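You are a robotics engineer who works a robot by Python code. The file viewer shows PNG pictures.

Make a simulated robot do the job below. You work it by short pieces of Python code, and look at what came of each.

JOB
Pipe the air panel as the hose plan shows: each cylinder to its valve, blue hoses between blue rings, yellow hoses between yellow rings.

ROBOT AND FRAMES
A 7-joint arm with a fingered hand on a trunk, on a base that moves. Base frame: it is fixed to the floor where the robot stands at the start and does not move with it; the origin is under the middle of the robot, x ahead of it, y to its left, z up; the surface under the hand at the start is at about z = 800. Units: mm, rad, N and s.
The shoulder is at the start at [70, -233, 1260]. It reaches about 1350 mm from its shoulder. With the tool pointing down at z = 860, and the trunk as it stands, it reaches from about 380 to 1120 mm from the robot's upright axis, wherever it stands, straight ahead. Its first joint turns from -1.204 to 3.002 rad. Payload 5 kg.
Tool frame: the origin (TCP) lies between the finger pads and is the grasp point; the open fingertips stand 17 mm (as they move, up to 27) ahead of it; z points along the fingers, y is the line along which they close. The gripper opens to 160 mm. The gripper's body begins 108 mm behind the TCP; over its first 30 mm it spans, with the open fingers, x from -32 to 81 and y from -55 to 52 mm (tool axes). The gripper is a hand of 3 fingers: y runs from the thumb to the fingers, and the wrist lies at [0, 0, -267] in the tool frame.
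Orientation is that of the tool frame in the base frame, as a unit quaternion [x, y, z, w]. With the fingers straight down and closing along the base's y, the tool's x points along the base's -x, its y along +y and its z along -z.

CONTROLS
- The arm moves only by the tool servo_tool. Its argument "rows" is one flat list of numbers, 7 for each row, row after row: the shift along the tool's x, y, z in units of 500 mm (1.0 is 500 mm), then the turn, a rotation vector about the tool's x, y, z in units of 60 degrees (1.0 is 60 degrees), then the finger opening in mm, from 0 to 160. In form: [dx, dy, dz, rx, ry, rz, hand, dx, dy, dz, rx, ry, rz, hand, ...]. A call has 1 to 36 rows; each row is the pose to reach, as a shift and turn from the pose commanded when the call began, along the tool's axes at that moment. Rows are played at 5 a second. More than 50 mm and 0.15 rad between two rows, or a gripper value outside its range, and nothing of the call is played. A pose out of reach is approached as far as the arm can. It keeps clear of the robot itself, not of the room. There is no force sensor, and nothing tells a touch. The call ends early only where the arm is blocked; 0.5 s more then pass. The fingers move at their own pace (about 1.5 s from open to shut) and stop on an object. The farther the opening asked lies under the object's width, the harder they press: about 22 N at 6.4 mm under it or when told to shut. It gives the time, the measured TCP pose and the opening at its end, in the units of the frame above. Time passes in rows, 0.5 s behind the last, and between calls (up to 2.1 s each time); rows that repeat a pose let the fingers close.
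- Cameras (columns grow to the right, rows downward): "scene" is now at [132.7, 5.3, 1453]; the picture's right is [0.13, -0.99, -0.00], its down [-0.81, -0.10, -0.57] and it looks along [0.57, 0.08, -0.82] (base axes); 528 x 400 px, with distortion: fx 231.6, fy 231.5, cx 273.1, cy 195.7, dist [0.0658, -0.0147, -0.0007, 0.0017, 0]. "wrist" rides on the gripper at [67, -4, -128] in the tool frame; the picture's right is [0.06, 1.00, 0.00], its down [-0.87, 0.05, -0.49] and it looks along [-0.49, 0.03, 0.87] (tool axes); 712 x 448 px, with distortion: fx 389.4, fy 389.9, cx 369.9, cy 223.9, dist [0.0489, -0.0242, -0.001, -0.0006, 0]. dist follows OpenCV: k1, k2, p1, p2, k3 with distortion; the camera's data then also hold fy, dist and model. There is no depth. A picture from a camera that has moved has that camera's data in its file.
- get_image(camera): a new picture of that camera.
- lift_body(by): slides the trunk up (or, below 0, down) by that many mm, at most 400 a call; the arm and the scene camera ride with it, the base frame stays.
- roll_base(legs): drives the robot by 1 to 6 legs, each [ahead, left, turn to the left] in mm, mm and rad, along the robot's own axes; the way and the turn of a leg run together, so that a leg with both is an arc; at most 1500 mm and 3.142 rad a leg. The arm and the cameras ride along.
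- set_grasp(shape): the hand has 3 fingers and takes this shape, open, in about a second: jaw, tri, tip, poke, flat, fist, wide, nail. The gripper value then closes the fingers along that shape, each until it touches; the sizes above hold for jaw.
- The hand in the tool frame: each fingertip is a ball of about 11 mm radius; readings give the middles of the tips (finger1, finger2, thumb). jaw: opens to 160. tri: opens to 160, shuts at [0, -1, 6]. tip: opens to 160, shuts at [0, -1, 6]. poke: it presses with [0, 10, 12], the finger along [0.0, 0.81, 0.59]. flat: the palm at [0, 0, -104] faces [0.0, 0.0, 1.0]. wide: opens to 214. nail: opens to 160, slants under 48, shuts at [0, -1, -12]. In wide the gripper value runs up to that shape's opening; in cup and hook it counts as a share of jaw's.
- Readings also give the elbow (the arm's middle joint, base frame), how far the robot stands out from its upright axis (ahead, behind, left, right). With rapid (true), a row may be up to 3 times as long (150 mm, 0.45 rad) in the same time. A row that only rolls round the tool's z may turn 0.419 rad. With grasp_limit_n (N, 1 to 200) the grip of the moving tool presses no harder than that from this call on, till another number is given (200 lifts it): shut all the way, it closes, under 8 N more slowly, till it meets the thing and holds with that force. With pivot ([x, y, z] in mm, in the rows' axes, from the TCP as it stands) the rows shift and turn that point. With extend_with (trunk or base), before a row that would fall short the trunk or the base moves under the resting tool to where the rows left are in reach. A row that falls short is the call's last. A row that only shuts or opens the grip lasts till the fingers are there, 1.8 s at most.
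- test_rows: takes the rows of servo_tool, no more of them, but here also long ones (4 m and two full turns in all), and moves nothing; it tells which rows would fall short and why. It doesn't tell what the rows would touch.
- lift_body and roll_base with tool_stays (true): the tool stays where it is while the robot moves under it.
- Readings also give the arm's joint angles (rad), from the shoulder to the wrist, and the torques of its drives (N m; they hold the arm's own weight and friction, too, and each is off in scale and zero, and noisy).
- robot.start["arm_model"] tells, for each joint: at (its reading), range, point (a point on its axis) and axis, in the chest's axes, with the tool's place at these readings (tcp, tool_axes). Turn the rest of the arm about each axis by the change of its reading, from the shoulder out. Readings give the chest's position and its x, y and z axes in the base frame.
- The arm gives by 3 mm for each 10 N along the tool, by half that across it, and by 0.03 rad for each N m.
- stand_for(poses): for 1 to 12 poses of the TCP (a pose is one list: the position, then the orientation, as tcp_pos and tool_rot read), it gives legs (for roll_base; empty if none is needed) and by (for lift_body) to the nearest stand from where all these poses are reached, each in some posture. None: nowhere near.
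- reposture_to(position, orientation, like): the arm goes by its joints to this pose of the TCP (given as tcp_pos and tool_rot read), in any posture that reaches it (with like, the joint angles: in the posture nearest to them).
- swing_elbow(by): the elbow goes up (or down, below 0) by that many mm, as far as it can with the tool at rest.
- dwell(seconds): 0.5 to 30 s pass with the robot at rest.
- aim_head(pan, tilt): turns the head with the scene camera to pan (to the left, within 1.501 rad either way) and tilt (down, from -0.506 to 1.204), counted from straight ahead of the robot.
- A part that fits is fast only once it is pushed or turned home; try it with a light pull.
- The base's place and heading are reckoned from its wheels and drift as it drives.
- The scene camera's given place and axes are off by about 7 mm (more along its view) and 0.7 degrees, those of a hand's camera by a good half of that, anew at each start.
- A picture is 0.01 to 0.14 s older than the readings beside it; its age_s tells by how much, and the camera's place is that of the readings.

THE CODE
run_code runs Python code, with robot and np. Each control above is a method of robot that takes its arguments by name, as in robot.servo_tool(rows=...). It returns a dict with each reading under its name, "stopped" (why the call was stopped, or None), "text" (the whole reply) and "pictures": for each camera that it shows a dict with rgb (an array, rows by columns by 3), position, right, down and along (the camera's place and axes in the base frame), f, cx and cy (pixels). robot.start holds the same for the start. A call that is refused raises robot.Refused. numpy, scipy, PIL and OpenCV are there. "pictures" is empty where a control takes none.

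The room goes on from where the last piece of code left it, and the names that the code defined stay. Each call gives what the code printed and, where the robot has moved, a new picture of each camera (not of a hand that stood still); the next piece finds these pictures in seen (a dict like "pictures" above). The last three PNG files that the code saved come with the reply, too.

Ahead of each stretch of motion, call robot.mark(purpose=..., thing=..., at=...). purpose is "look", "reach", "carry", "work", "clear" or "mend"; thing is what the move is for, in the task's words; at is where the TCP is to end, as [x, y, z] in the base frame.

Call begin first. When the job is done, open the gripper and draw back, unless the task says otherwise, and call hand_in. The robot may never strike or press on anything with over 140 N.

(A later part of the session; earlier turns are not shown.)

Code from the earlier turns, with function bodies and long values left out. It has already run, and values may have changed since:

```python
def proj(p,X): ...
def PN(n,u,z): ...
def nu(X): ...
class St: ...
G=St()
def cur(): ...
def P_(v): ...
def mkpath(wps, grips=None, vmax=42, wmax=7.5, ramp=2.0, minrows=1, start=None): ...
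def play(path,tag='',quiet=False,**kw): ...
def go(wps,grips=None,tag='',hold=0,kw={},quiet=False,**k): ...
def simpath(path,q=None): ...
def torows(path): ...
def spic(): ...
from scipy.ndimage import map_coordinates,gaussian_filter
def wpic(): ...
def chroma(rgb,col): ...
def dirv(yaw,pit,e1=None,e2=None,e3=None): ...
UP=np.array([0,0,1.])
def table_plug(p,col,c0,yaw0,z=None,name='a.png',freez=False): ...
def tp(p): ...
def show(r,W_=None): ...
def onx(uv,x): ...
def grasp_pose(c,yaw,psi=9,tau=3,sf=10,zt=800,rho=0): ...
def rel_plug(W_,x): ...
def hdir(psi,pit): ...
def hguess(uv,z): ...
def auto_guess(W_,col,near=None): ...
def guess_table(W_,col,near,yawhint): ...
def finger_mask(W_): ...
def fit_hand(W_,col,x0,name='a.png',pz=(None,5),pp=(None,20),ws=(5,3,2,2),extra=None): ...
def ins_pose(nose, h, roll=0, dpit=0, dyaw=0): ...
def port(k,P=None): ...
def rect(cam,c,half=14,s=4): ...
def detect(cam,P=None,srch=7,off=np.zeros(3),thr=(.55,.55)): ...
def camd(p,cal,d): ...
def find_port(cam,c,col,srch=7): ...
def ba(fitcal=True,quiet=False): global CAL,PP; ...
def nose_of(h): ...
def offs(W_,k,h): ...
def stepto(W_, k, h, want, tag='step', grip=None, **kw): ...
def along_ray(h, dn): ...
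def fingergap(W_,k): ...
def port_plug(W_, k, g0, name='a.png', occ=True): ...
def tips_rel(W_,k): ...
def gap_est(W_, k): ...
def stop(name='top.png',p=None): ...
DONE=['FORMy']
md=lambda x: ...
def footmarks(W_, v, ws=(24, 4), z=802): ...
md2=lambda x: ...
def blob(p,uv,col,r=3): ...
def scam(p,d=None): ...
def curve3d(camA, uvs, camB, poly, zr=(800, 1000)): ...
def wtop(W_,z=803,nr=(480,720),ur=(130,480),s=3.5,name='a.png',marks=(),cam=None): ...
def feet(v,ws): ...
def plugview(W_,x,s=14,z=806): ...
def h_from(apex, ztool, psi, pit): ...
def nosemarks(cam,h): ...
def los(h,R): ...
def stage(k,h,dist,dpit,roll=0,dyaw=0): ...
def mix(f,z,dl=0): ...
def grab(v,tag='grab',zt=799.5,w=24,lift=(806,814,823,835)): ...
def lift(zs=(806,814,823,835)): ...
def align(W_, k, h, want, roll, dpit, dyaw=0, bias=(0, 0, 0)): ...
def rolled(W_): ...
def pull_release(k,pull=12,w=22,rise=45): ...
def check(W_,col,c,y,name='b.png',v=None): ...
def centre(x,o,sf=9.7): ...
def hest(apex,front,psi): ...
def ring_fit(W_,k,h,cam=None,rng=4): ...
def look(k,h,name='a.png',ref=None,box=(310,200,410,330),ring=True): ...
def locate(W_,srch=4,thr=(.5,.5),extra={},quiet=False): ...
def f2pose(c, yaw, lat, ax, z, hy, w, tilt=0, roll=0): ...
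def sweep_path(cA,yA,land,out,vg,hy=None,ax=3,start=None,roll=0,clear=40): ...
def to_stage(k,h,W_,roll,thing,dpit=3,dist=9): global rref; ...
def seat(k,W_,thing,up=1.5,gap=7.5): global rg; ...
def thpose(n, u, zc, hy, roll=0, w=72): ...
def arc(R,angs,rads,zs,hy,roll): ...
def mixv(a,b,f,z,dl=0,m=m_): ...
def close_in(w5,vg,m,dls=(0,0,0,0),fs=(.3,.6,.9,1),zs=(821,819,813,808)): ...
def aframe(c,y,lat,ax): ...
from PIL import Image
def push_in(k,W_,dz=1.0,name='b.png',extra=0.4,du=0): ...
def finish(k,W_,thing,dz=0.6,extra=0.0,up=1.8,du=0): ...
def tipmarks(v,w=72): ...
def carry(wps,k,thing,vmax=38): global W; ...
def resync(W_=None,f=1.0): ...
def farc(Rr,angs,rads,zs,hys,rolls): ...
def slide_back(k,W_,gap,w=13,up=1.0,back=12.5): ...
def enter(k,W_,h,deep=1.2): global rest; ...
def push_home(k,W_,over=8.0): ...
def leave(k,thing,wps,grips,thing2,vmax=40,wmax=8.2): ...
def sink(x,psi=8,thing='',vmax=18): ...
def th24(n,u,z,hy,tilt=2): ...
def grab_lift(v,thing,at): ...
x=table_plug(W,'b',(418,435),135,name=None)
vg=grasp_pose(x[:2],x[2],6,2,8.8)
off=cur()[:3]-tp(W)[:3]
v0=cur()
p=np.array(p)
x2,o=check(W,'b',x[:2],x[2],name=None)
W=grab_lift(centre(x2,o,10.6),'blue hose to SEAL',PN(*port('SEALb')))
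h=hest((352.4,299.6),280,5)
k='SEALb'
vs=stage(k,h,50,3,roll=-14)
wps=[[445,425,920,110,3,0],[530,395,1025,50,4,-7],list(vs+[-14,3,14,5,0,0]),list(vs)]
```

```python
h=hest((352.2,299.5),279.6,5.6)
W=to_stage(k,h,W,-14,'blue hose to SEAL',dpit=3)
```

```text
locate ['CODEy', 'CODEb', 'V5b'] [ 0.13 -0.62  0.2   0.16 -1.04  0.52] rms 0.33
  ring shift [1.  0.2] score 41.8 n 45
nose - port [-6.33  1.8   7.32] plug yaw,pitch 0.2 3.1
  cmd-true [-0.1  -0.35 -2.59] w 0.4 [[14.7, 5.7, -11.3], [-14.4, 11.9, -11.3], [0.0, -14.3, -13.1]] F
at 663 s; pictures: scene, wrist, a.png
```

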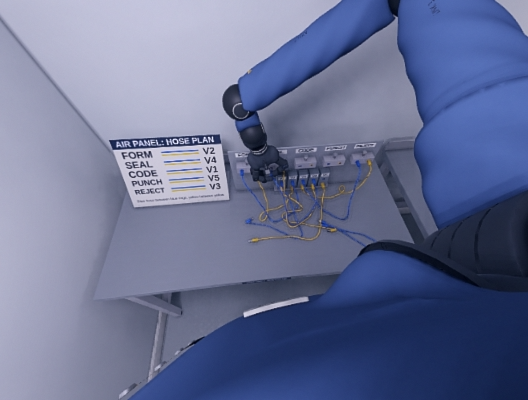

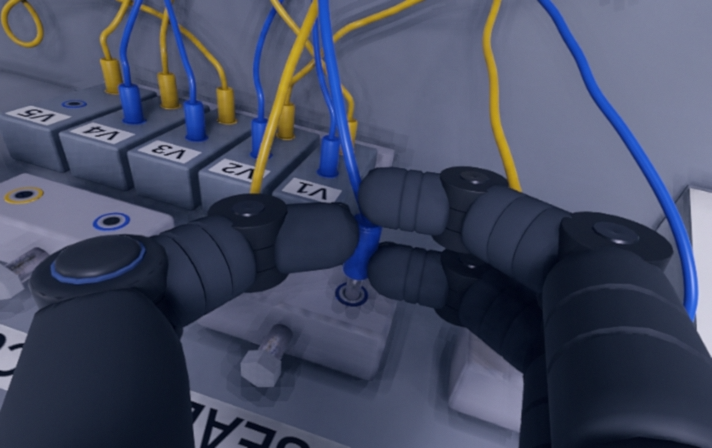

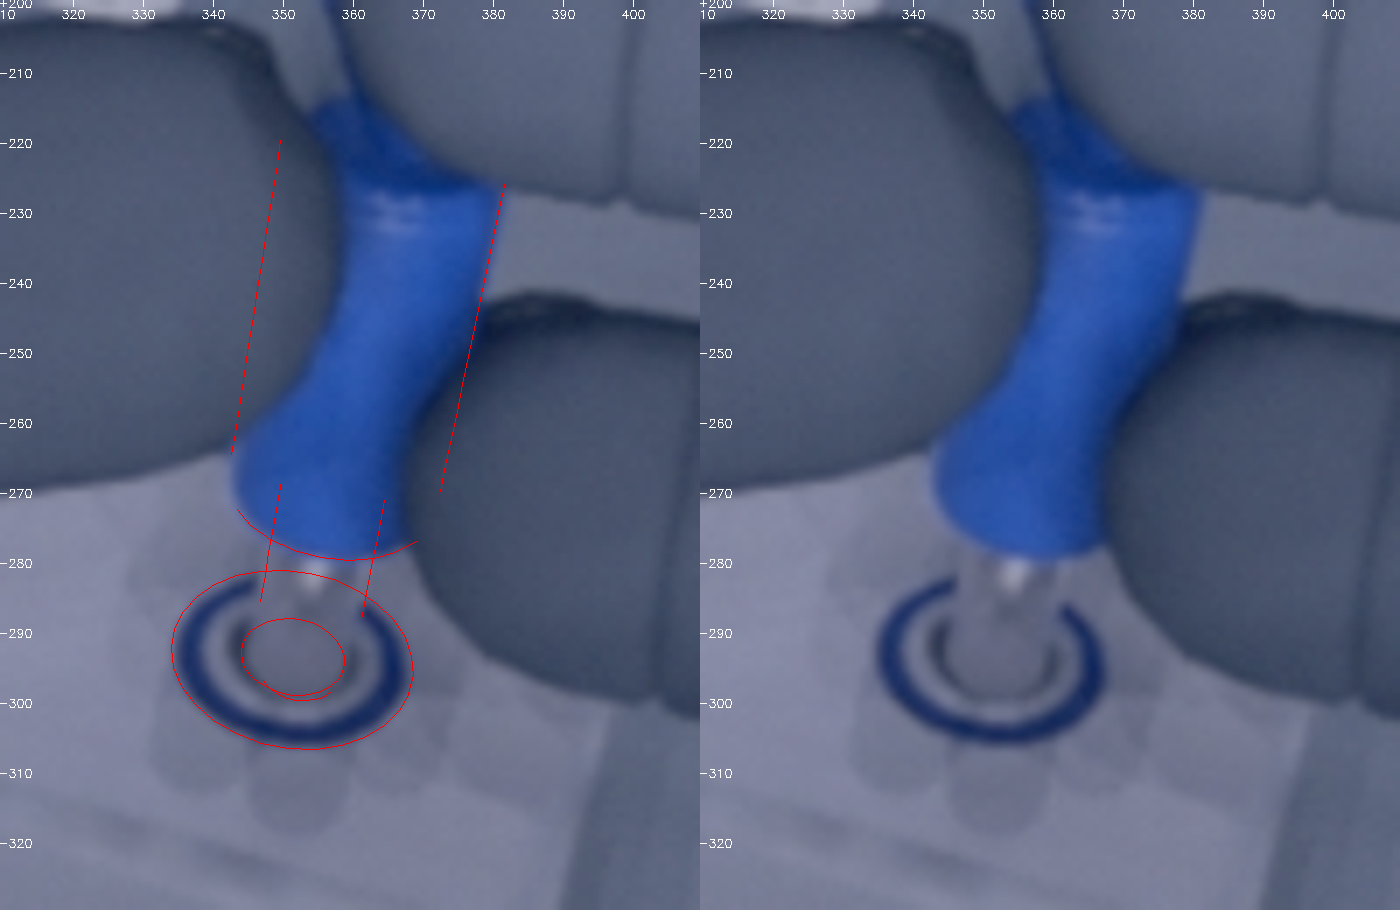

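```python
h=hest((351.6,299.6),279.6,5.8)
W=enter(k,W,h,deep=0.4)
```

```text
locate ['CODEb', 'V5b'] [-0.92 -0.96  0.38 -0.55  0.05 -0.21] rms 0.41
  ring shift [0.8 0. ] score 41.4 n 55
nose - port [ 1.08 -0.63 -0.77] plug yaw,pitch 0.1 3.3
  cmd-true [ 0.11  0.26 -2.09] w 0.4 [[14.7, 5.7, -11.3], [-14.4, 11.9, -11.3], [0.0, -14.3, -13.1]] F [-0.66  3.32 -2.48]
  tips to face [39.3, 11.2, 21.9]
at 664 s; pictures: scene, wrist, a.png
```

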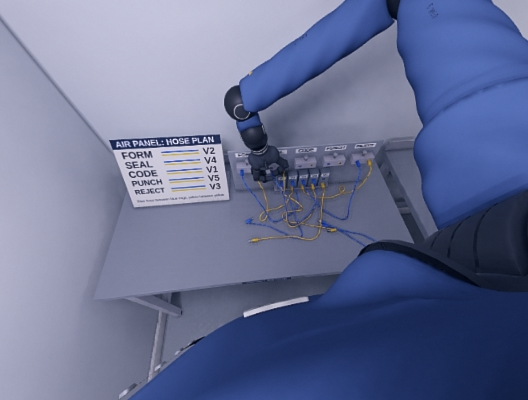

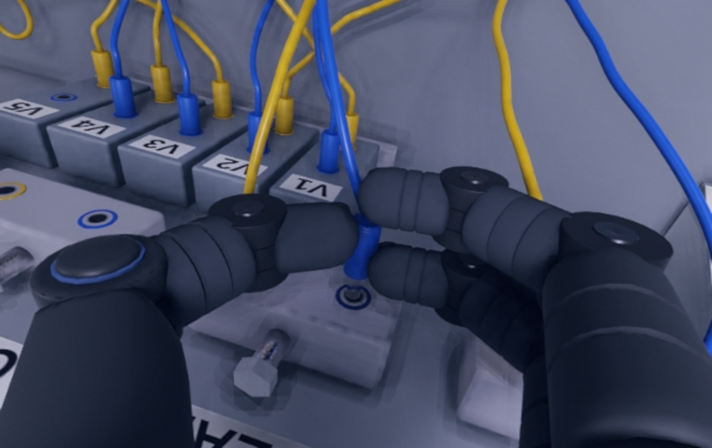

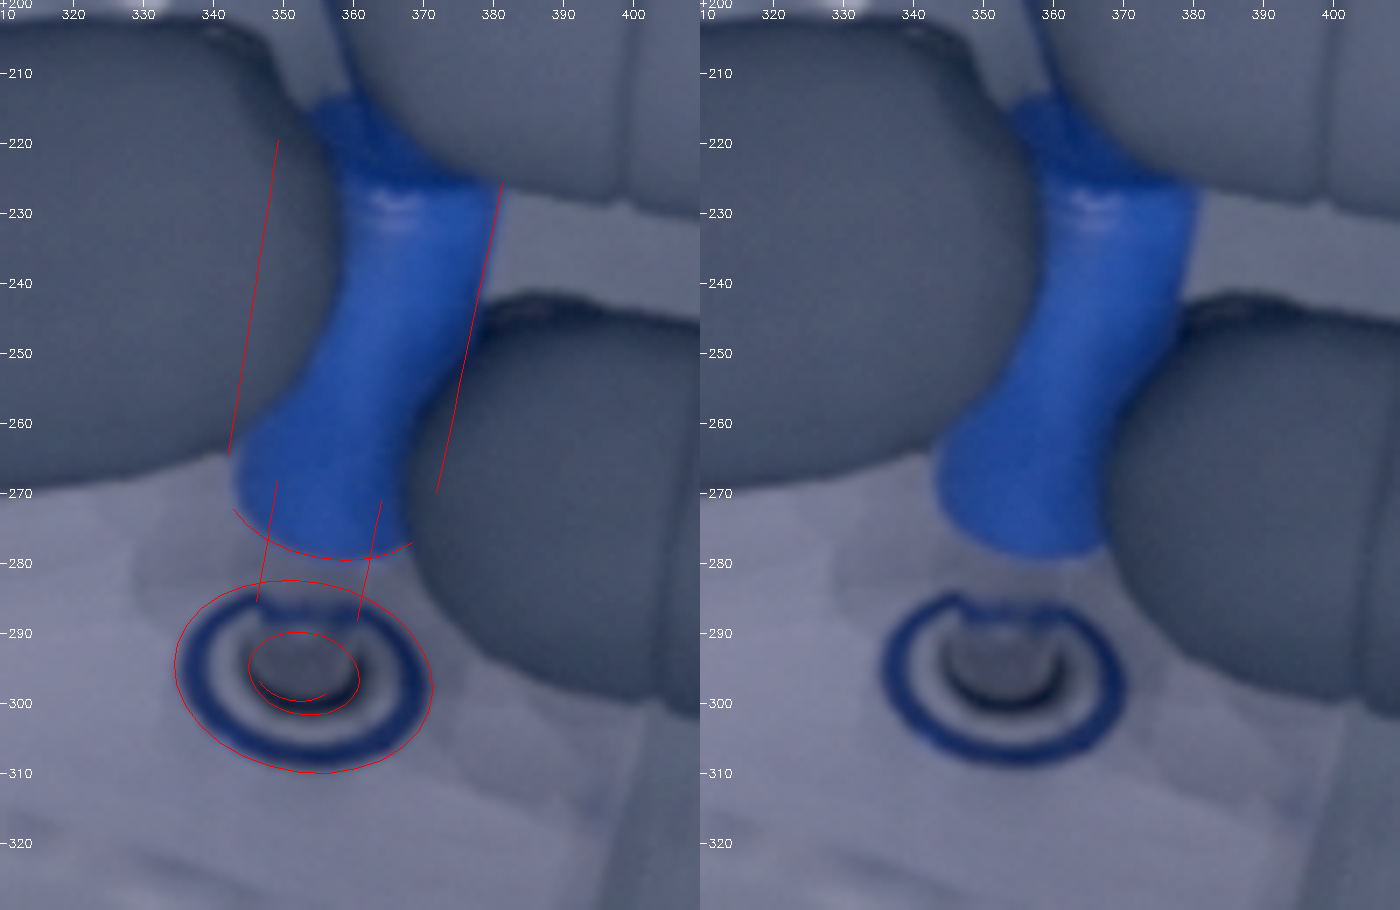

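```python
def finish(k,W_,thing,dz=0.6,extra=0.0,up=1.8,du=0):
    W_,g=push_in(k,W_,dz=dz,name='c.png',extra=extra,du=du);o=tips_rel(W_,k)
    q=proj(W_['cam'],PN(*port(k)));M=chroma(W_['rgb'],k[-1]);col=M[255:300,int(q[0])-3:int(q[0])+2].mean(1);front=255+np.gradient(gaussian_filter(col,1))[:int(q[1])+4-255].argmin()
    print('hole px',q.round(1),'sleeve front',front)
    if o[1,0]>-14.5 and front>q[1]-9: return seat(k,W_,thing,up=up)
    print('NOT seating');return W_
_ph2=push_home
def push_home(k,W_,over=10.5): return _ph2(k,W_,over)
W=finish(k,W,'blue hose at SEAL',dz=0.9,extra=-1.0,du=0.3)
```

```text
tips rel port [[-49.4, 4.5, -0.6], [-21.3, 14.2, 0.1], [-33.0, -12.4, 7.4]]
push in 11.6
locate ['CODEb'] [-1.55 -0.38  0.09 -0.13  0.21 -0.37] rms 0.51
locate ['CODEb', 'V5b'] [-1.5  -0.27 -0.22 -1.94  0.6  -0.25] rms 0.59
  ring shift [0.2 0. ] score 49.2 n 20
nose - port [10.24  0.85  0.6 ] plug yaw,pitch 0.2 3.3
  cmd-true [ 2.53 -0.63 -2.63] w 0.4 [[14.7, 5.7, -11.3], [-14.4, 11.9, -11.3], [0.0, -14.3, -13.1]] F [-5.58  1.5  -1.74]
gap -1.4
  tips rel port [[-40.3, 5.9, 0.8], [-12.1, 15.6, 1.5], [-23.9, -11.0, 8.8]]
  tips rel port [[-40.3, 5.9, 0.8], [-12.1, 15.6, 1.5], [-23.9, -11.0, 8.8]]
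hole px [353.7 276.3] sleeve front 274
  tips rel port [[-40.3, 5.9, 0.8], [-12.1, 15.6, 1.5], [-23.9, -11.0, 8.8]]
slide -21.9 -1.9 -4.7 yaw 0.0 spring 2.4
locate ['V5b'] [-0.72  0.01 -0.13  0.09  0.29 -0.39] rms 0.26
locate ['V5b'] [-0.72  0.01 -0.13  0.09  0.29 -0.39] rms 0.26
nose - port [-9.11 -2.51 -3.28] plug yaw,pitch 0.0 3.4
  cmd-true [-0.05 -0.42 -2.68] w 13.0 [[15.0, 18.1, -11.9], [-15.4, 17.5, -13.0], [0.4, -19.5, -14.0]] F [ 1.35  3.17 -0.6 ]
SEALb gap [ 4.13 -2.45 -2.48  0.2  -2.56] rms 1.82 n 31
  tips rel port [[-61.2, 14.7, -5.8], [-31.2, 18.2, -2.1], [-43.2, -19.1, 6.9]]
  tips rel port [[-61.2, 14.7, -5.8], [-31.2, 18.2, -2.1], [-43.2, -19.1, 6.9]]
push 19.3
locate ['CODEb', 'V5b'] [-0.08 -1.2   0.75 -0.29 -0.38  0.15] rms 0.46
nose - port [ 3.04 -2.39 -3.88] plug yaw,pitch 0.2 3.3
  cmd-true [ 7.15 -0.36 -1.88] w 0.4 [[14.9, 4.6, -11.6], [-14.6, 12.7, -11.5], [0.3, -9.2, -12.5]] F [-21.62   0.69   0.74]
-1.4
  tips rel port [[-47.6, 1.7, -3.1], [-19.3, 13.2, -2.9], [-31.8, -9.5, 2.4]]
at 669 s; pictures: scene, wrist, c.png, b.png, a.png
```

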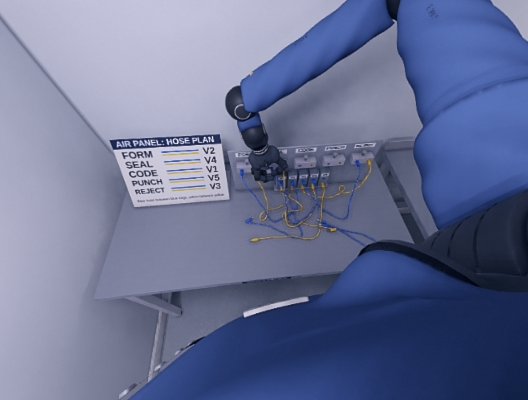

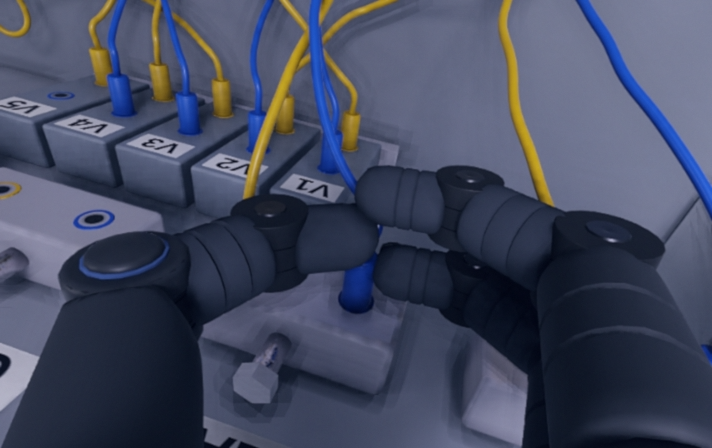

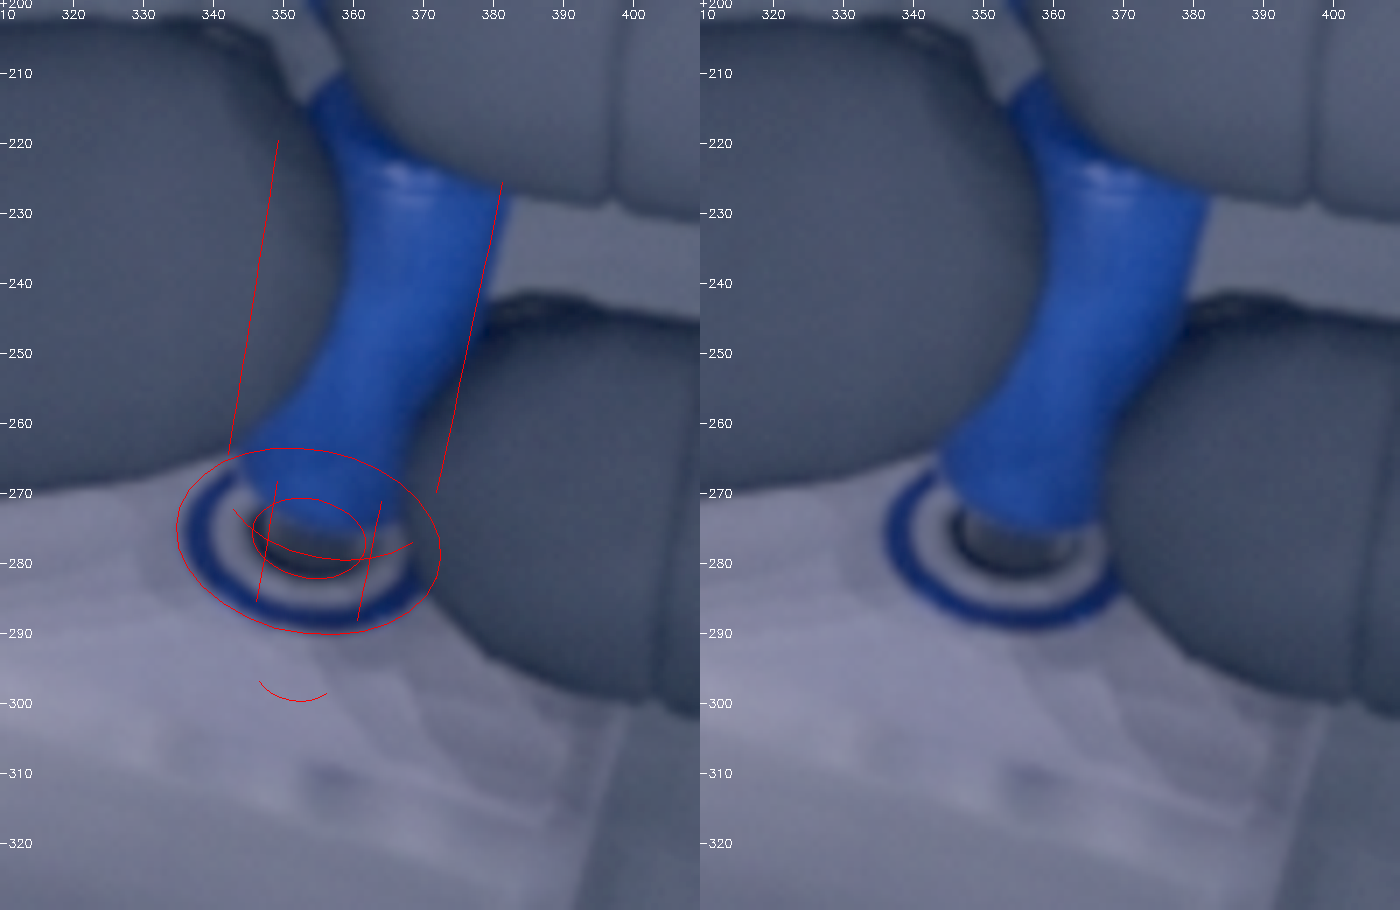

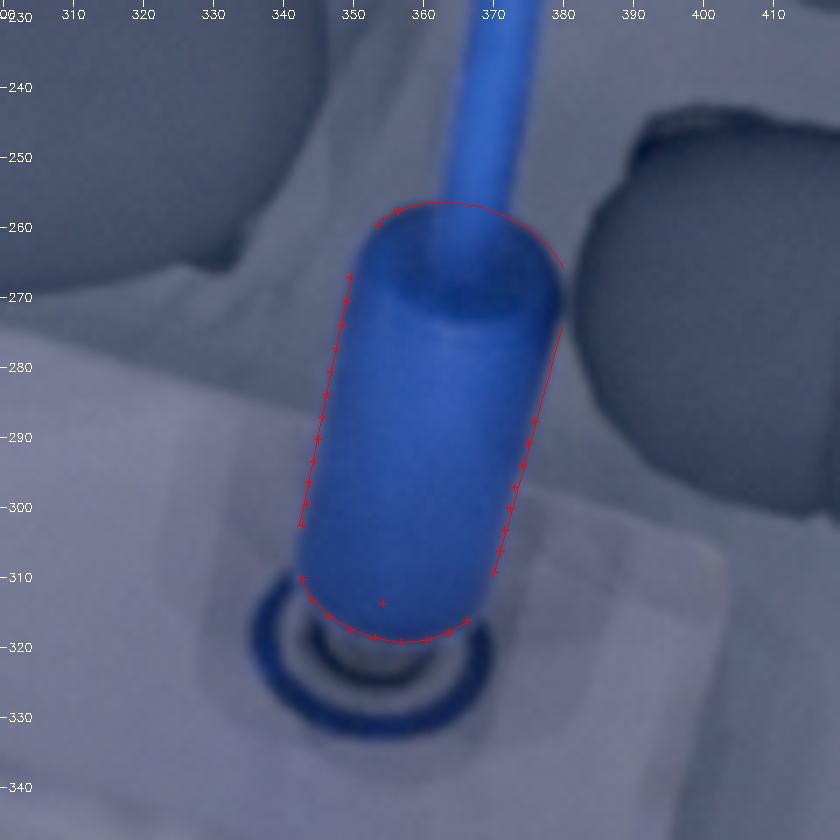

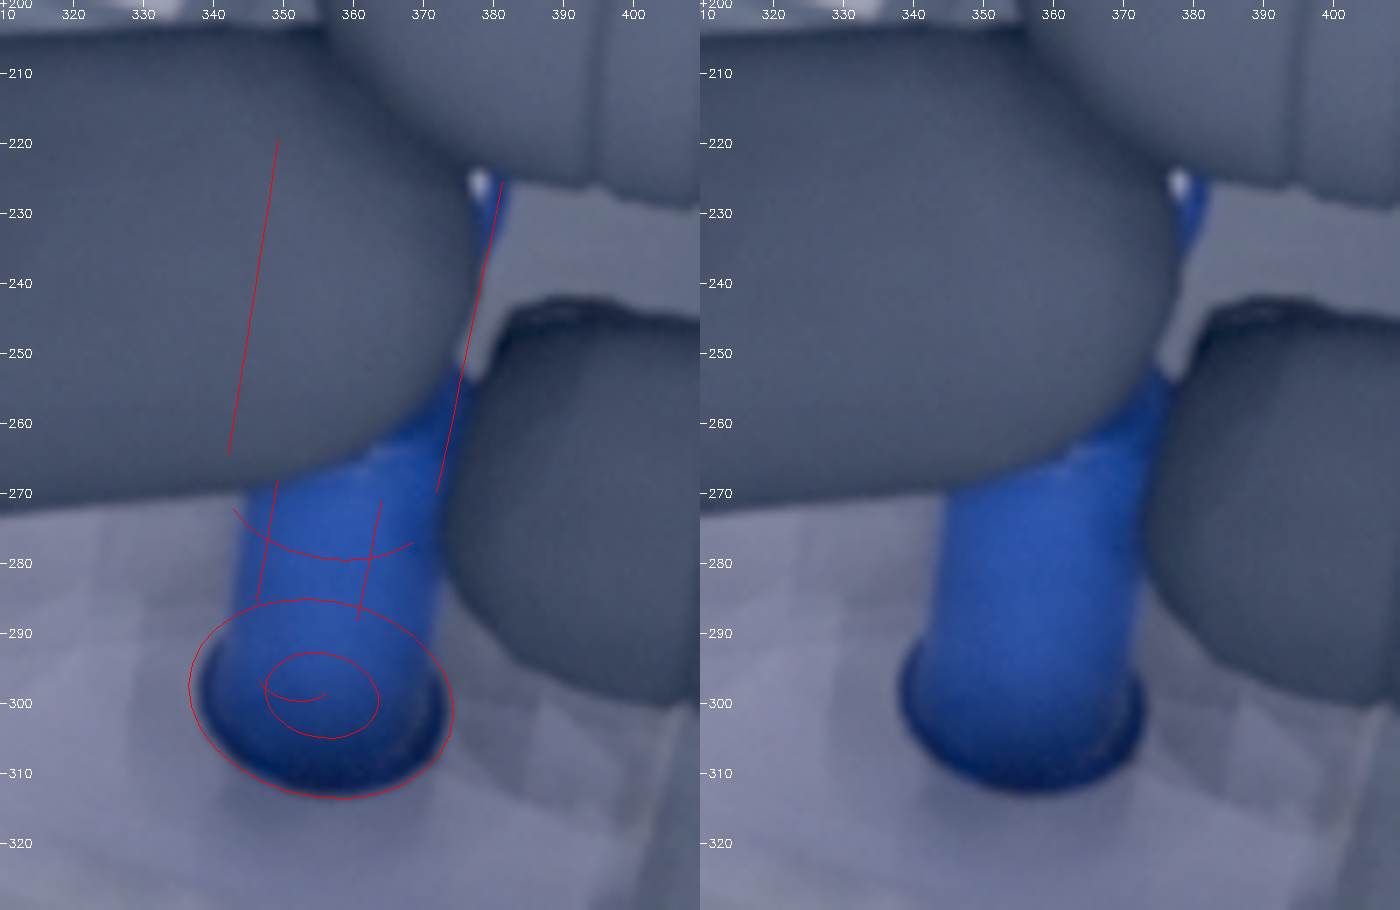

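```python
S=spic();wtop(S,804,(300,780),(-230,700),1.5,'top.png',cam=scam(S));print(cur())
Image.fromarray(S['rgb']).resize((1056,800),Image.BICUBIC).save('a.png')
```

```text
[681.9  349.83 973.82   5.83   4.64 -14.5 ]
at 669 s; pictures: top.png, a.png
```

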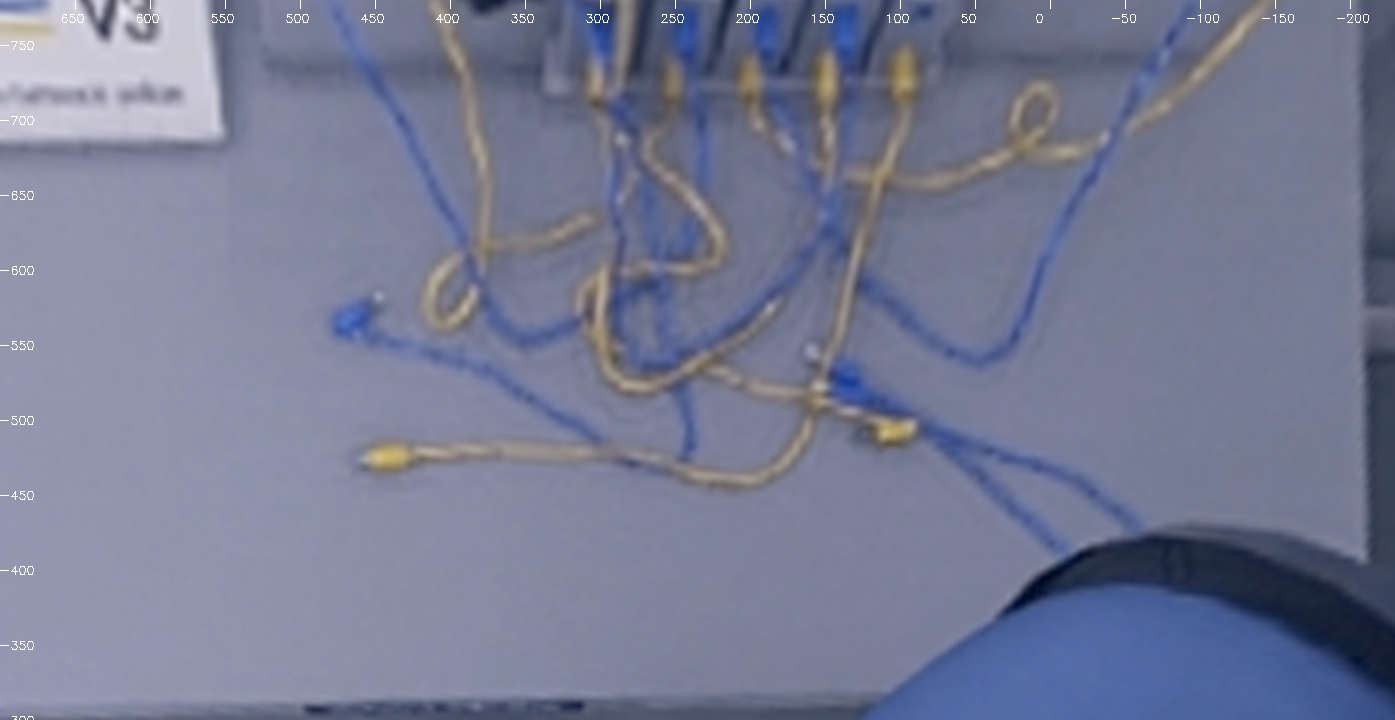

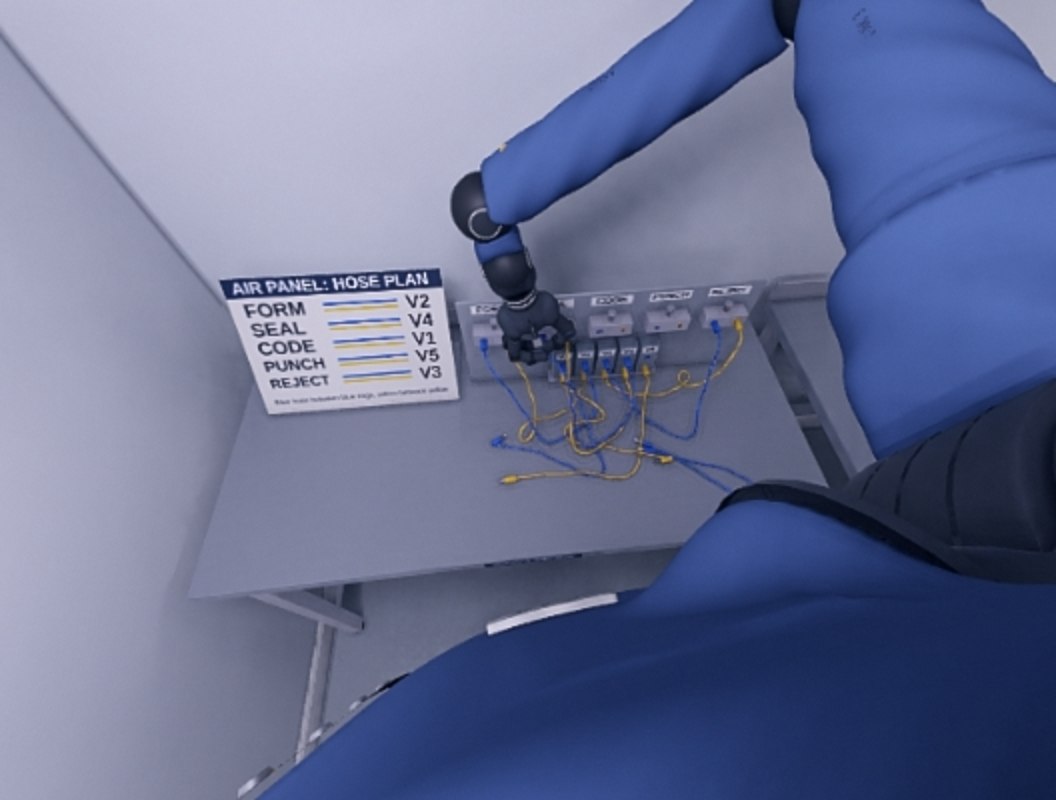

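```python
DONE.append('SEALb')
wps=[[560,300,1030,15,2,-5],[460,110,975,45,0,0],[412,-38,880,66,0,0]]
p1=pull_release('SEALb');p2=mkpath(wps,[22,16,10],start=p1[-1][:6],vmax=40,wmax=8.2)
print(robot.test_rows(rows=torows(np.vstack([p1,p2])))['text'][:200])
r0=leave('SEALb','blue hose at the SEAL cylinder',wps,[22,16,10],'last loose blue hose')
W=wpic();wtop(W,804,(320,620),(-150,200),3.2,'b.png',feet(tp(W),[10]));Image.fromarray(W['rgb']).save('c.png')
```

```text
every row is in reach
fingertips at the last pose, as now bent (base frame): [[364.0, -180.0, 894.0], [379.0, -153.0, 894.0], [384.0, -178.0, 896.0]]
16
  ok [ 1.12  1.65 -2.    2.21 -0.79 -0.45 -0.45] elbow [ 268.21 -335.2  1517.4 ]
gap after -1.0
t 675.5 nuz [415.15 -40.31 883.8 ] ytr [66.49 -0.09 -0.21] w 11.3 tips [[14.5, 16.5, -12.0], [-14.9, 15.7, -12.6], [0.0, -17.5, -14.0]] stopped None
   q [1.361, 1.669, -2.215, 2.225, -0.824, -0.469, -0.461] tau [6.37, 11.07, 11.43, 0.46, 0.44, 0.38, -0.33] elbow [ 257.25 -339.16 1512.7 ] trunk [-920.0, 20.0]
   err nuz [ 3.15 -2.31  3.8 ] ang [ 0.49 -0.09 -0.21]
at 675 s; pictures: scene, wrist, a.png, b.png, c.png
```

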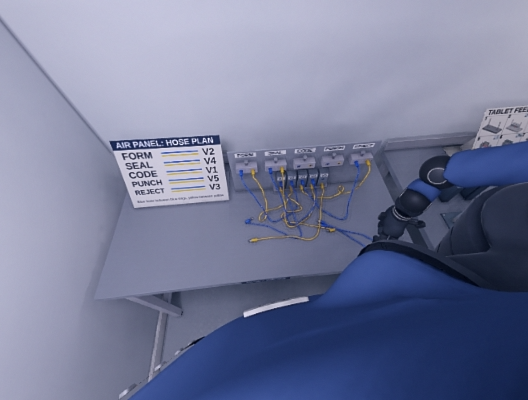

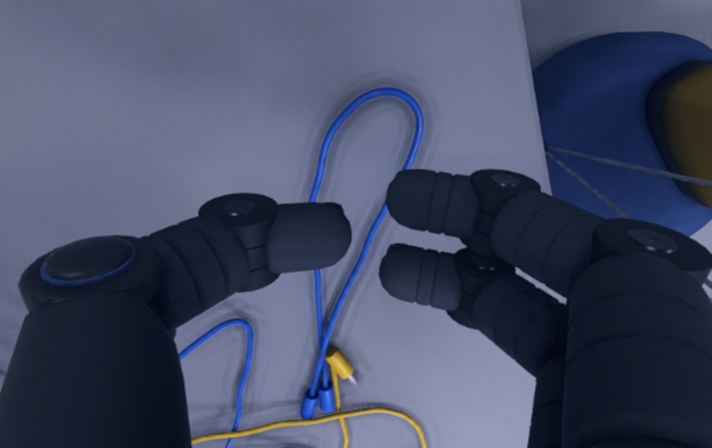

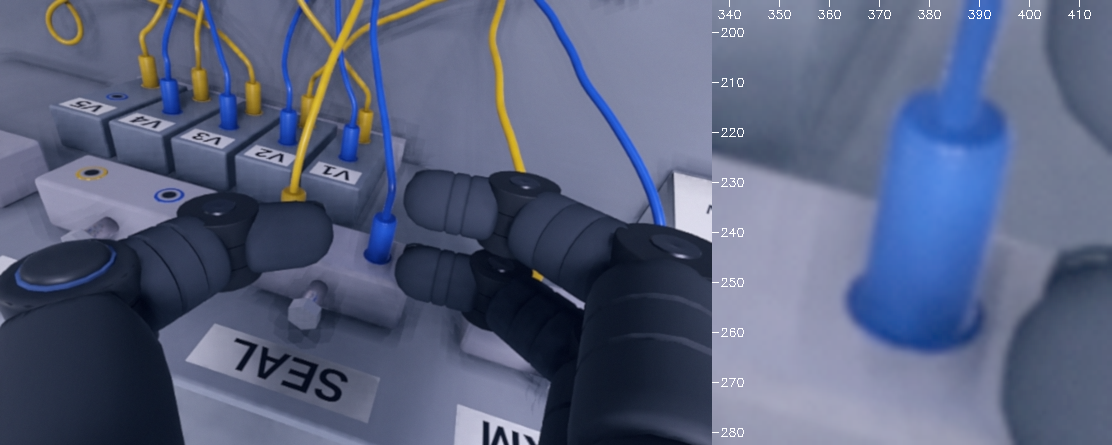

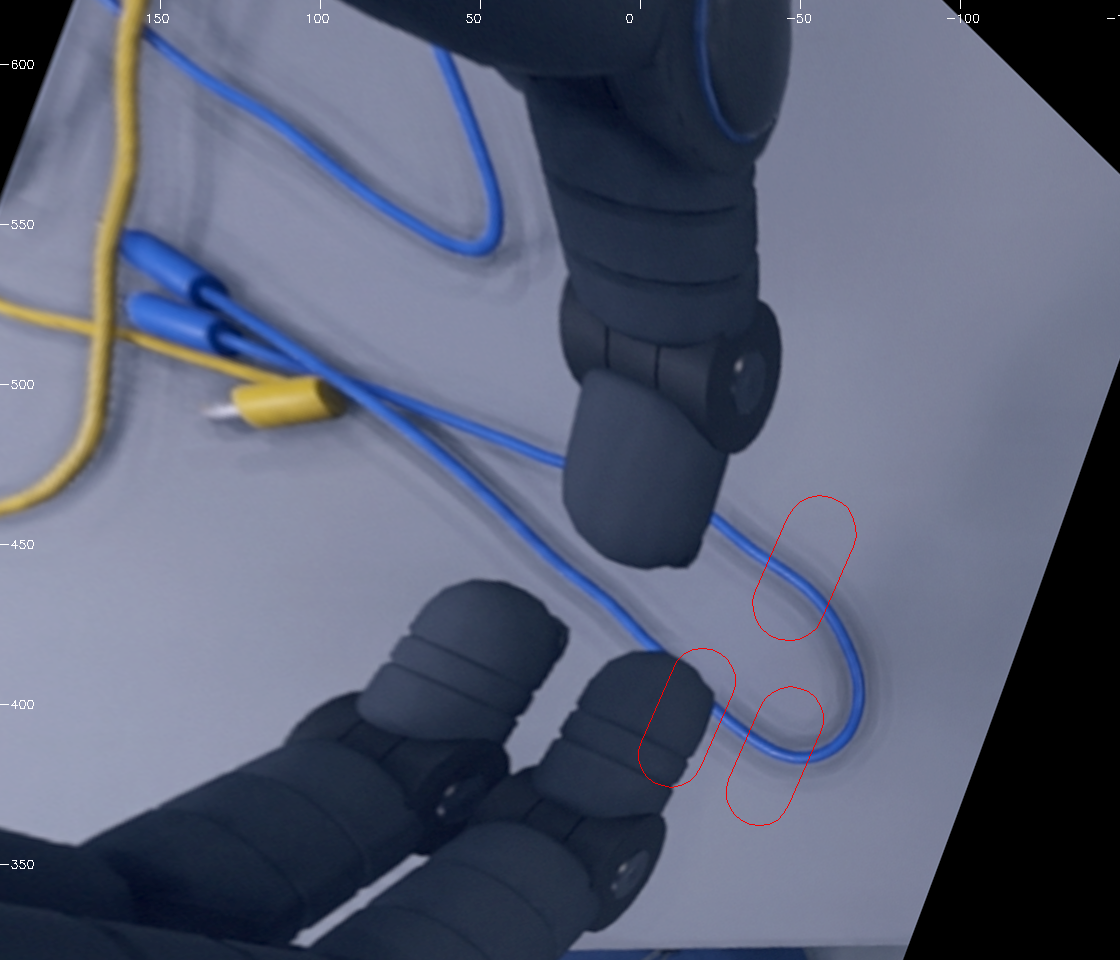

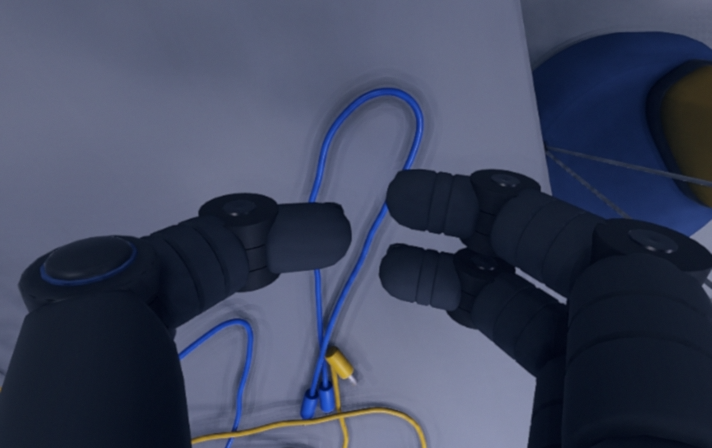

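```python
resync(f=.7)
hy=72
v1=thpose(412,-42,840,hy,6);v2=thpose(412,-42,813.5,hy,6)
pth=[thpose(n_,u_,812,h_,6) for n_,u_,h_ in [(425,-65,73),(452,-110,78),(445,-160,78),(400,-196,72)]]
p=mkpath([v1,v2]+pth,[72]*6,vmax=20);print(robot.test_rows(rows=torows(p[::2]))['text'][:100]);simpath(p)
robot.mark(purpose='reach',thing='loop of the last loose blue hose',at=list(P_(v2)))
v0=cur()
rows=[np.r_[mixv(v0,v1,f_,z_,0,np.zeros(3)),w_] for f_,z_,w_ in []]
r=go([(v0+v1)/2+[0,0,8,0,0,0],v1,v2],[60,72,72],'thumb',vmax=14,wmax=4)
def tipz(r=None):
    r=r or G.r;return np.array([nu(G.p+G.R@np.array(t)) for t in r['fingertips']])
print(tipz().round(1))
W=wpic();wtop(W,803,(320,620),(-150,200),3.2,'b.png')
```

```text
resync [ 2.2 -1.6  2.7]
every row is in reach
fingertips at the last pose, as now bent (base frame): [[261.0, -292.0, 835.0]
  ok [ 0.7   1.71 -1.84  1.98 -0.54 -0.19 -0.82] elbow [ 252.53 -343.99 1553.63]
t 678.1 nuz [366.8  -28.56 824.2 ] ytr [72.21 -0.42  5.84] w 72.3 tips [[15.2, 47.2, 6.1], [-14.5, 47.3, 6.7], [1.0, -46.7, 5.3]] stopped None
   q [1.182, 1.553, -2.218, 2.154, -0.691, -0.422, -0.555] tau [6.88, 17.73, 9.18, 1.33, 0.43, 0.65, -0.57] elbow [ 313.71 -315.8  1496.3 ] trunk [-920.0, 20.0]
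   err nuz [-0.2  -1.18  1.7 ] ang [ 0.21 -0.42 -0.16]
[[316.8 -28.5 823. ]
 [325.7  -0.2 822.2]
 [410.2 -43.6 814.2]]
at 678 s; pictures: scene, wrist, b.png
```

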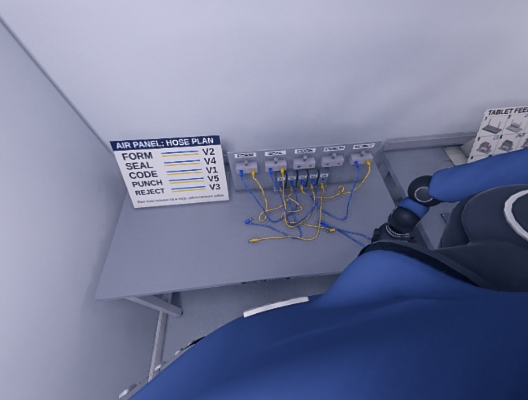

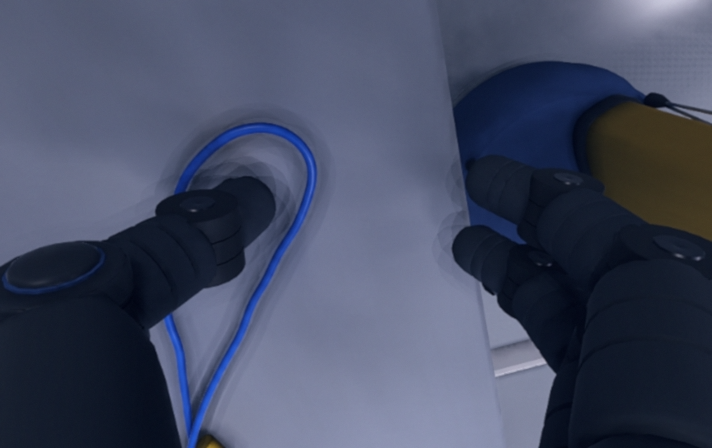

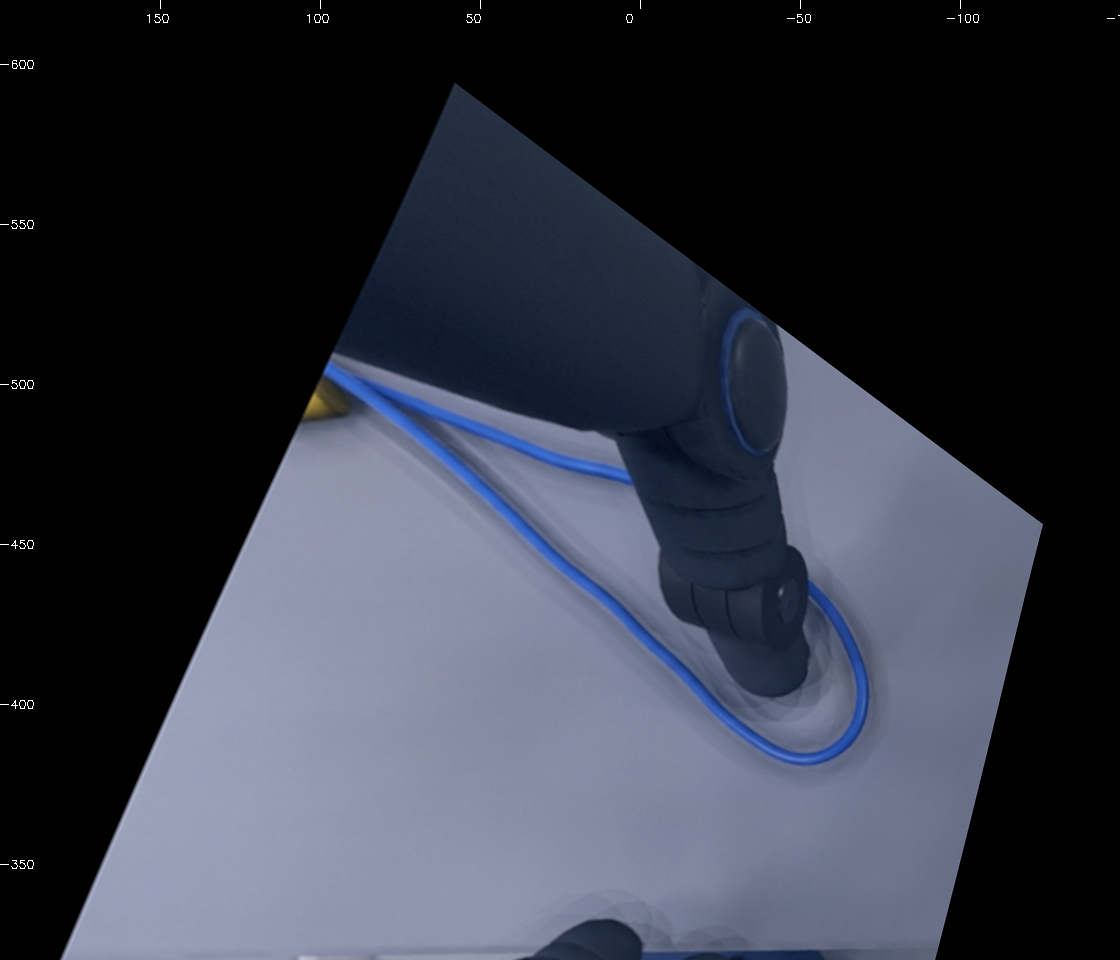

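```python
pth=[thpose(n_,u_,811.3,h_,6) for n_,u_,h_ in [(413,-51,72),(424,-75,74),(448,-115,79),(445,-160,80),(420,-190,76)]]
robot.mark(purpose='work',thing='draw the last loose blue hose clear',at=list(P_(pth[-1])))
r=go(pth,[72]*5,'drag',vmax=15,wmax=4)
print(tipz().round(1))
W=wpic();wtop(W,803,(320,620),(-230,120),3.2,'b.png');S=spic();wtop(S,804,(300,700),(-230,400),1.8,'top.png',cam=scam(S))
```

```text
t 681.4 nuz [ 376.69 -177.7   823.1 ] ytr [76.54  0.04  5.34] w 73.0 tips [[15.2, 47.2, 6.1], [-14.5, 47.3, 6.7], [0.5, -49.0, 4.8]] stopped None
   q [1.119, 1.728, -2.15, 1.976, -0.642, -0.227, -0.911] tau [-1.4, 20.51, 7.74, -1.95, -0.79, 0.42, 0.04] elbow [ 226.33 -347.07 1537.1 ] trunk [-920.0, 20.0]
   err nuz [2.61 0.85 2.8 ] ang [ 0.54  0.04 -0.66]
[[ 326.9 -181.4  821.4]
 [ 333.7 -152.5  820.8]
 [ 423.6 -189.4  813.8]]
at 682 s; pictures: scene, wrist, b.png, top.png
```

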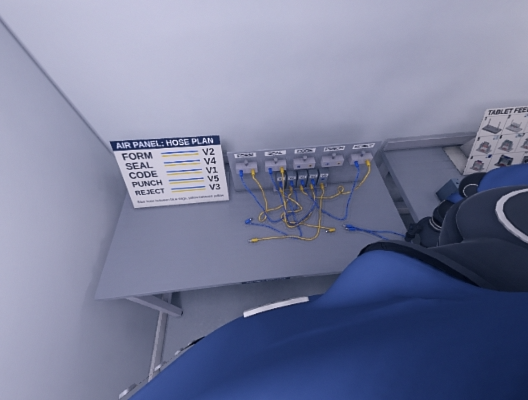

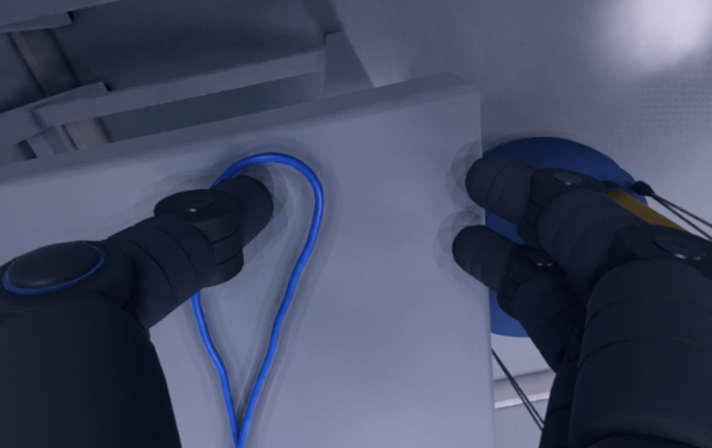

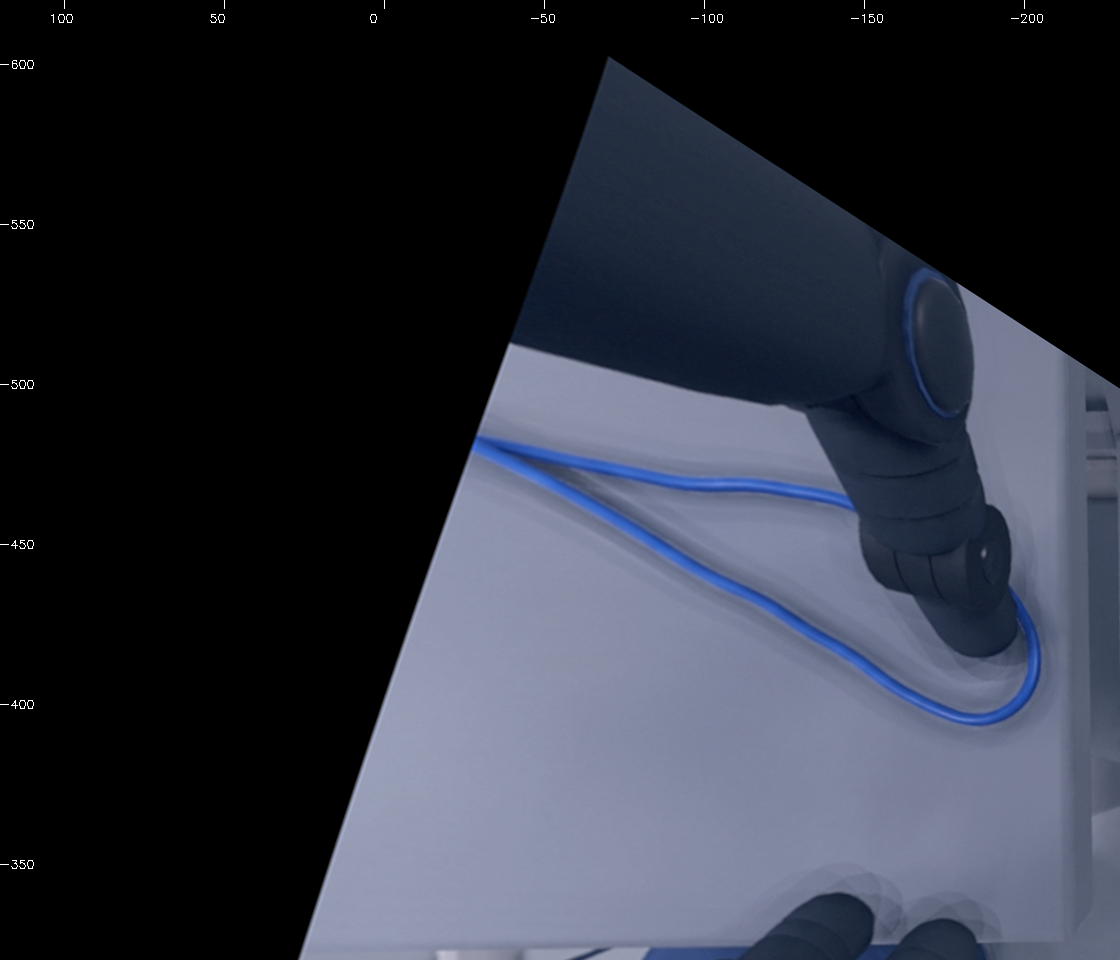

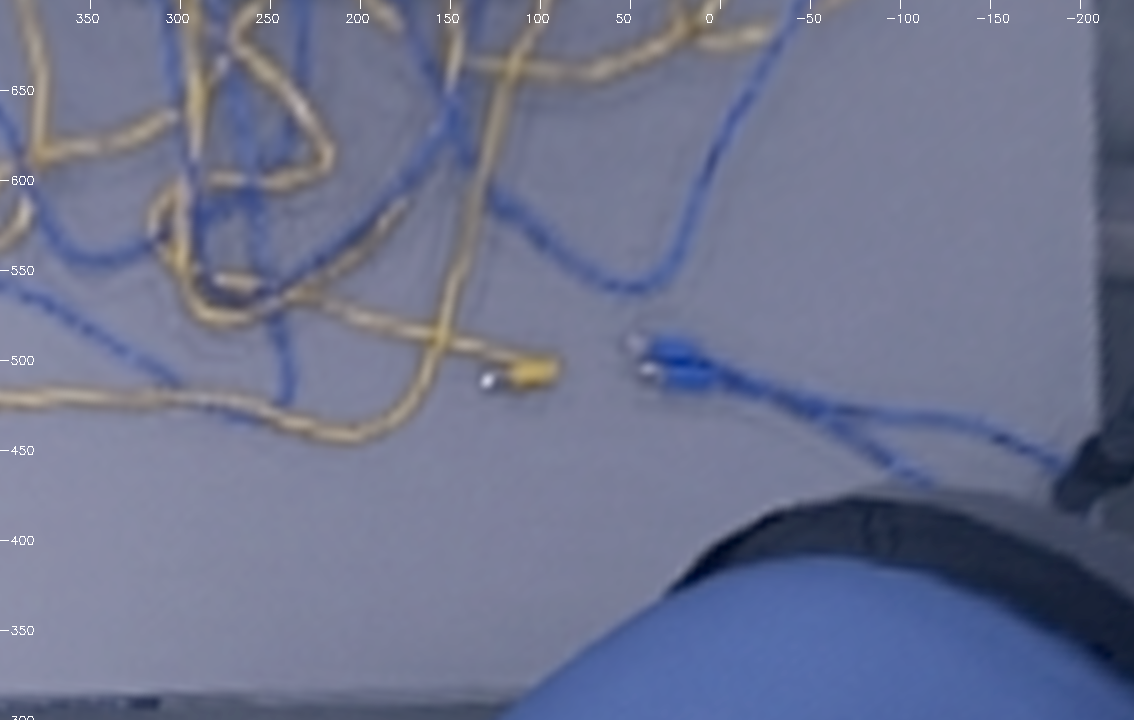

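```python
resync(f=.7)
wps=[thpose(424,-182,824,77,6),thpose(440,-140,850,79,5),np.array([462,8,862,86,0,5.])]
robot.mark(purpose='reach',thing='plugs of the last loose blue hose',at=list(P_(wps[-1])))
r=go(wps,[72]*3,'over',vmax=34)
W=wpic();wtop(W,806,(420,580),(-60,130),6,'b.png');Image.fromarray(W['rgb']).save('c.png')
```

```text
resync [1.8 0.6 2. ]
t 683.7 nuz [460.75   7.54 858.5 ] ytr [86.1  -0.18  4.92] w 72.4 tips [[15.2, 47.2, 6.1], [-14.5, 47.3, 6.7], [0.2, -48.3, 5.8]] stopped None
   q [1.148, 1.482, -1.962, 2.126, -0.916, -0.368, -0.654] tau [12.76, 17.78, 10.91, 1.36, -0.02, 0.62, -0.61] elbow [ 350.15 -297.92 1482.1 ] trunk [-920.0, 20.0]
   err nuz [-1.25 -0.46 -3.5 ] ang [ 0.1  -0.18 -0.08]
at 684 s; pictures: scene, wrist, b.png, c.png
```

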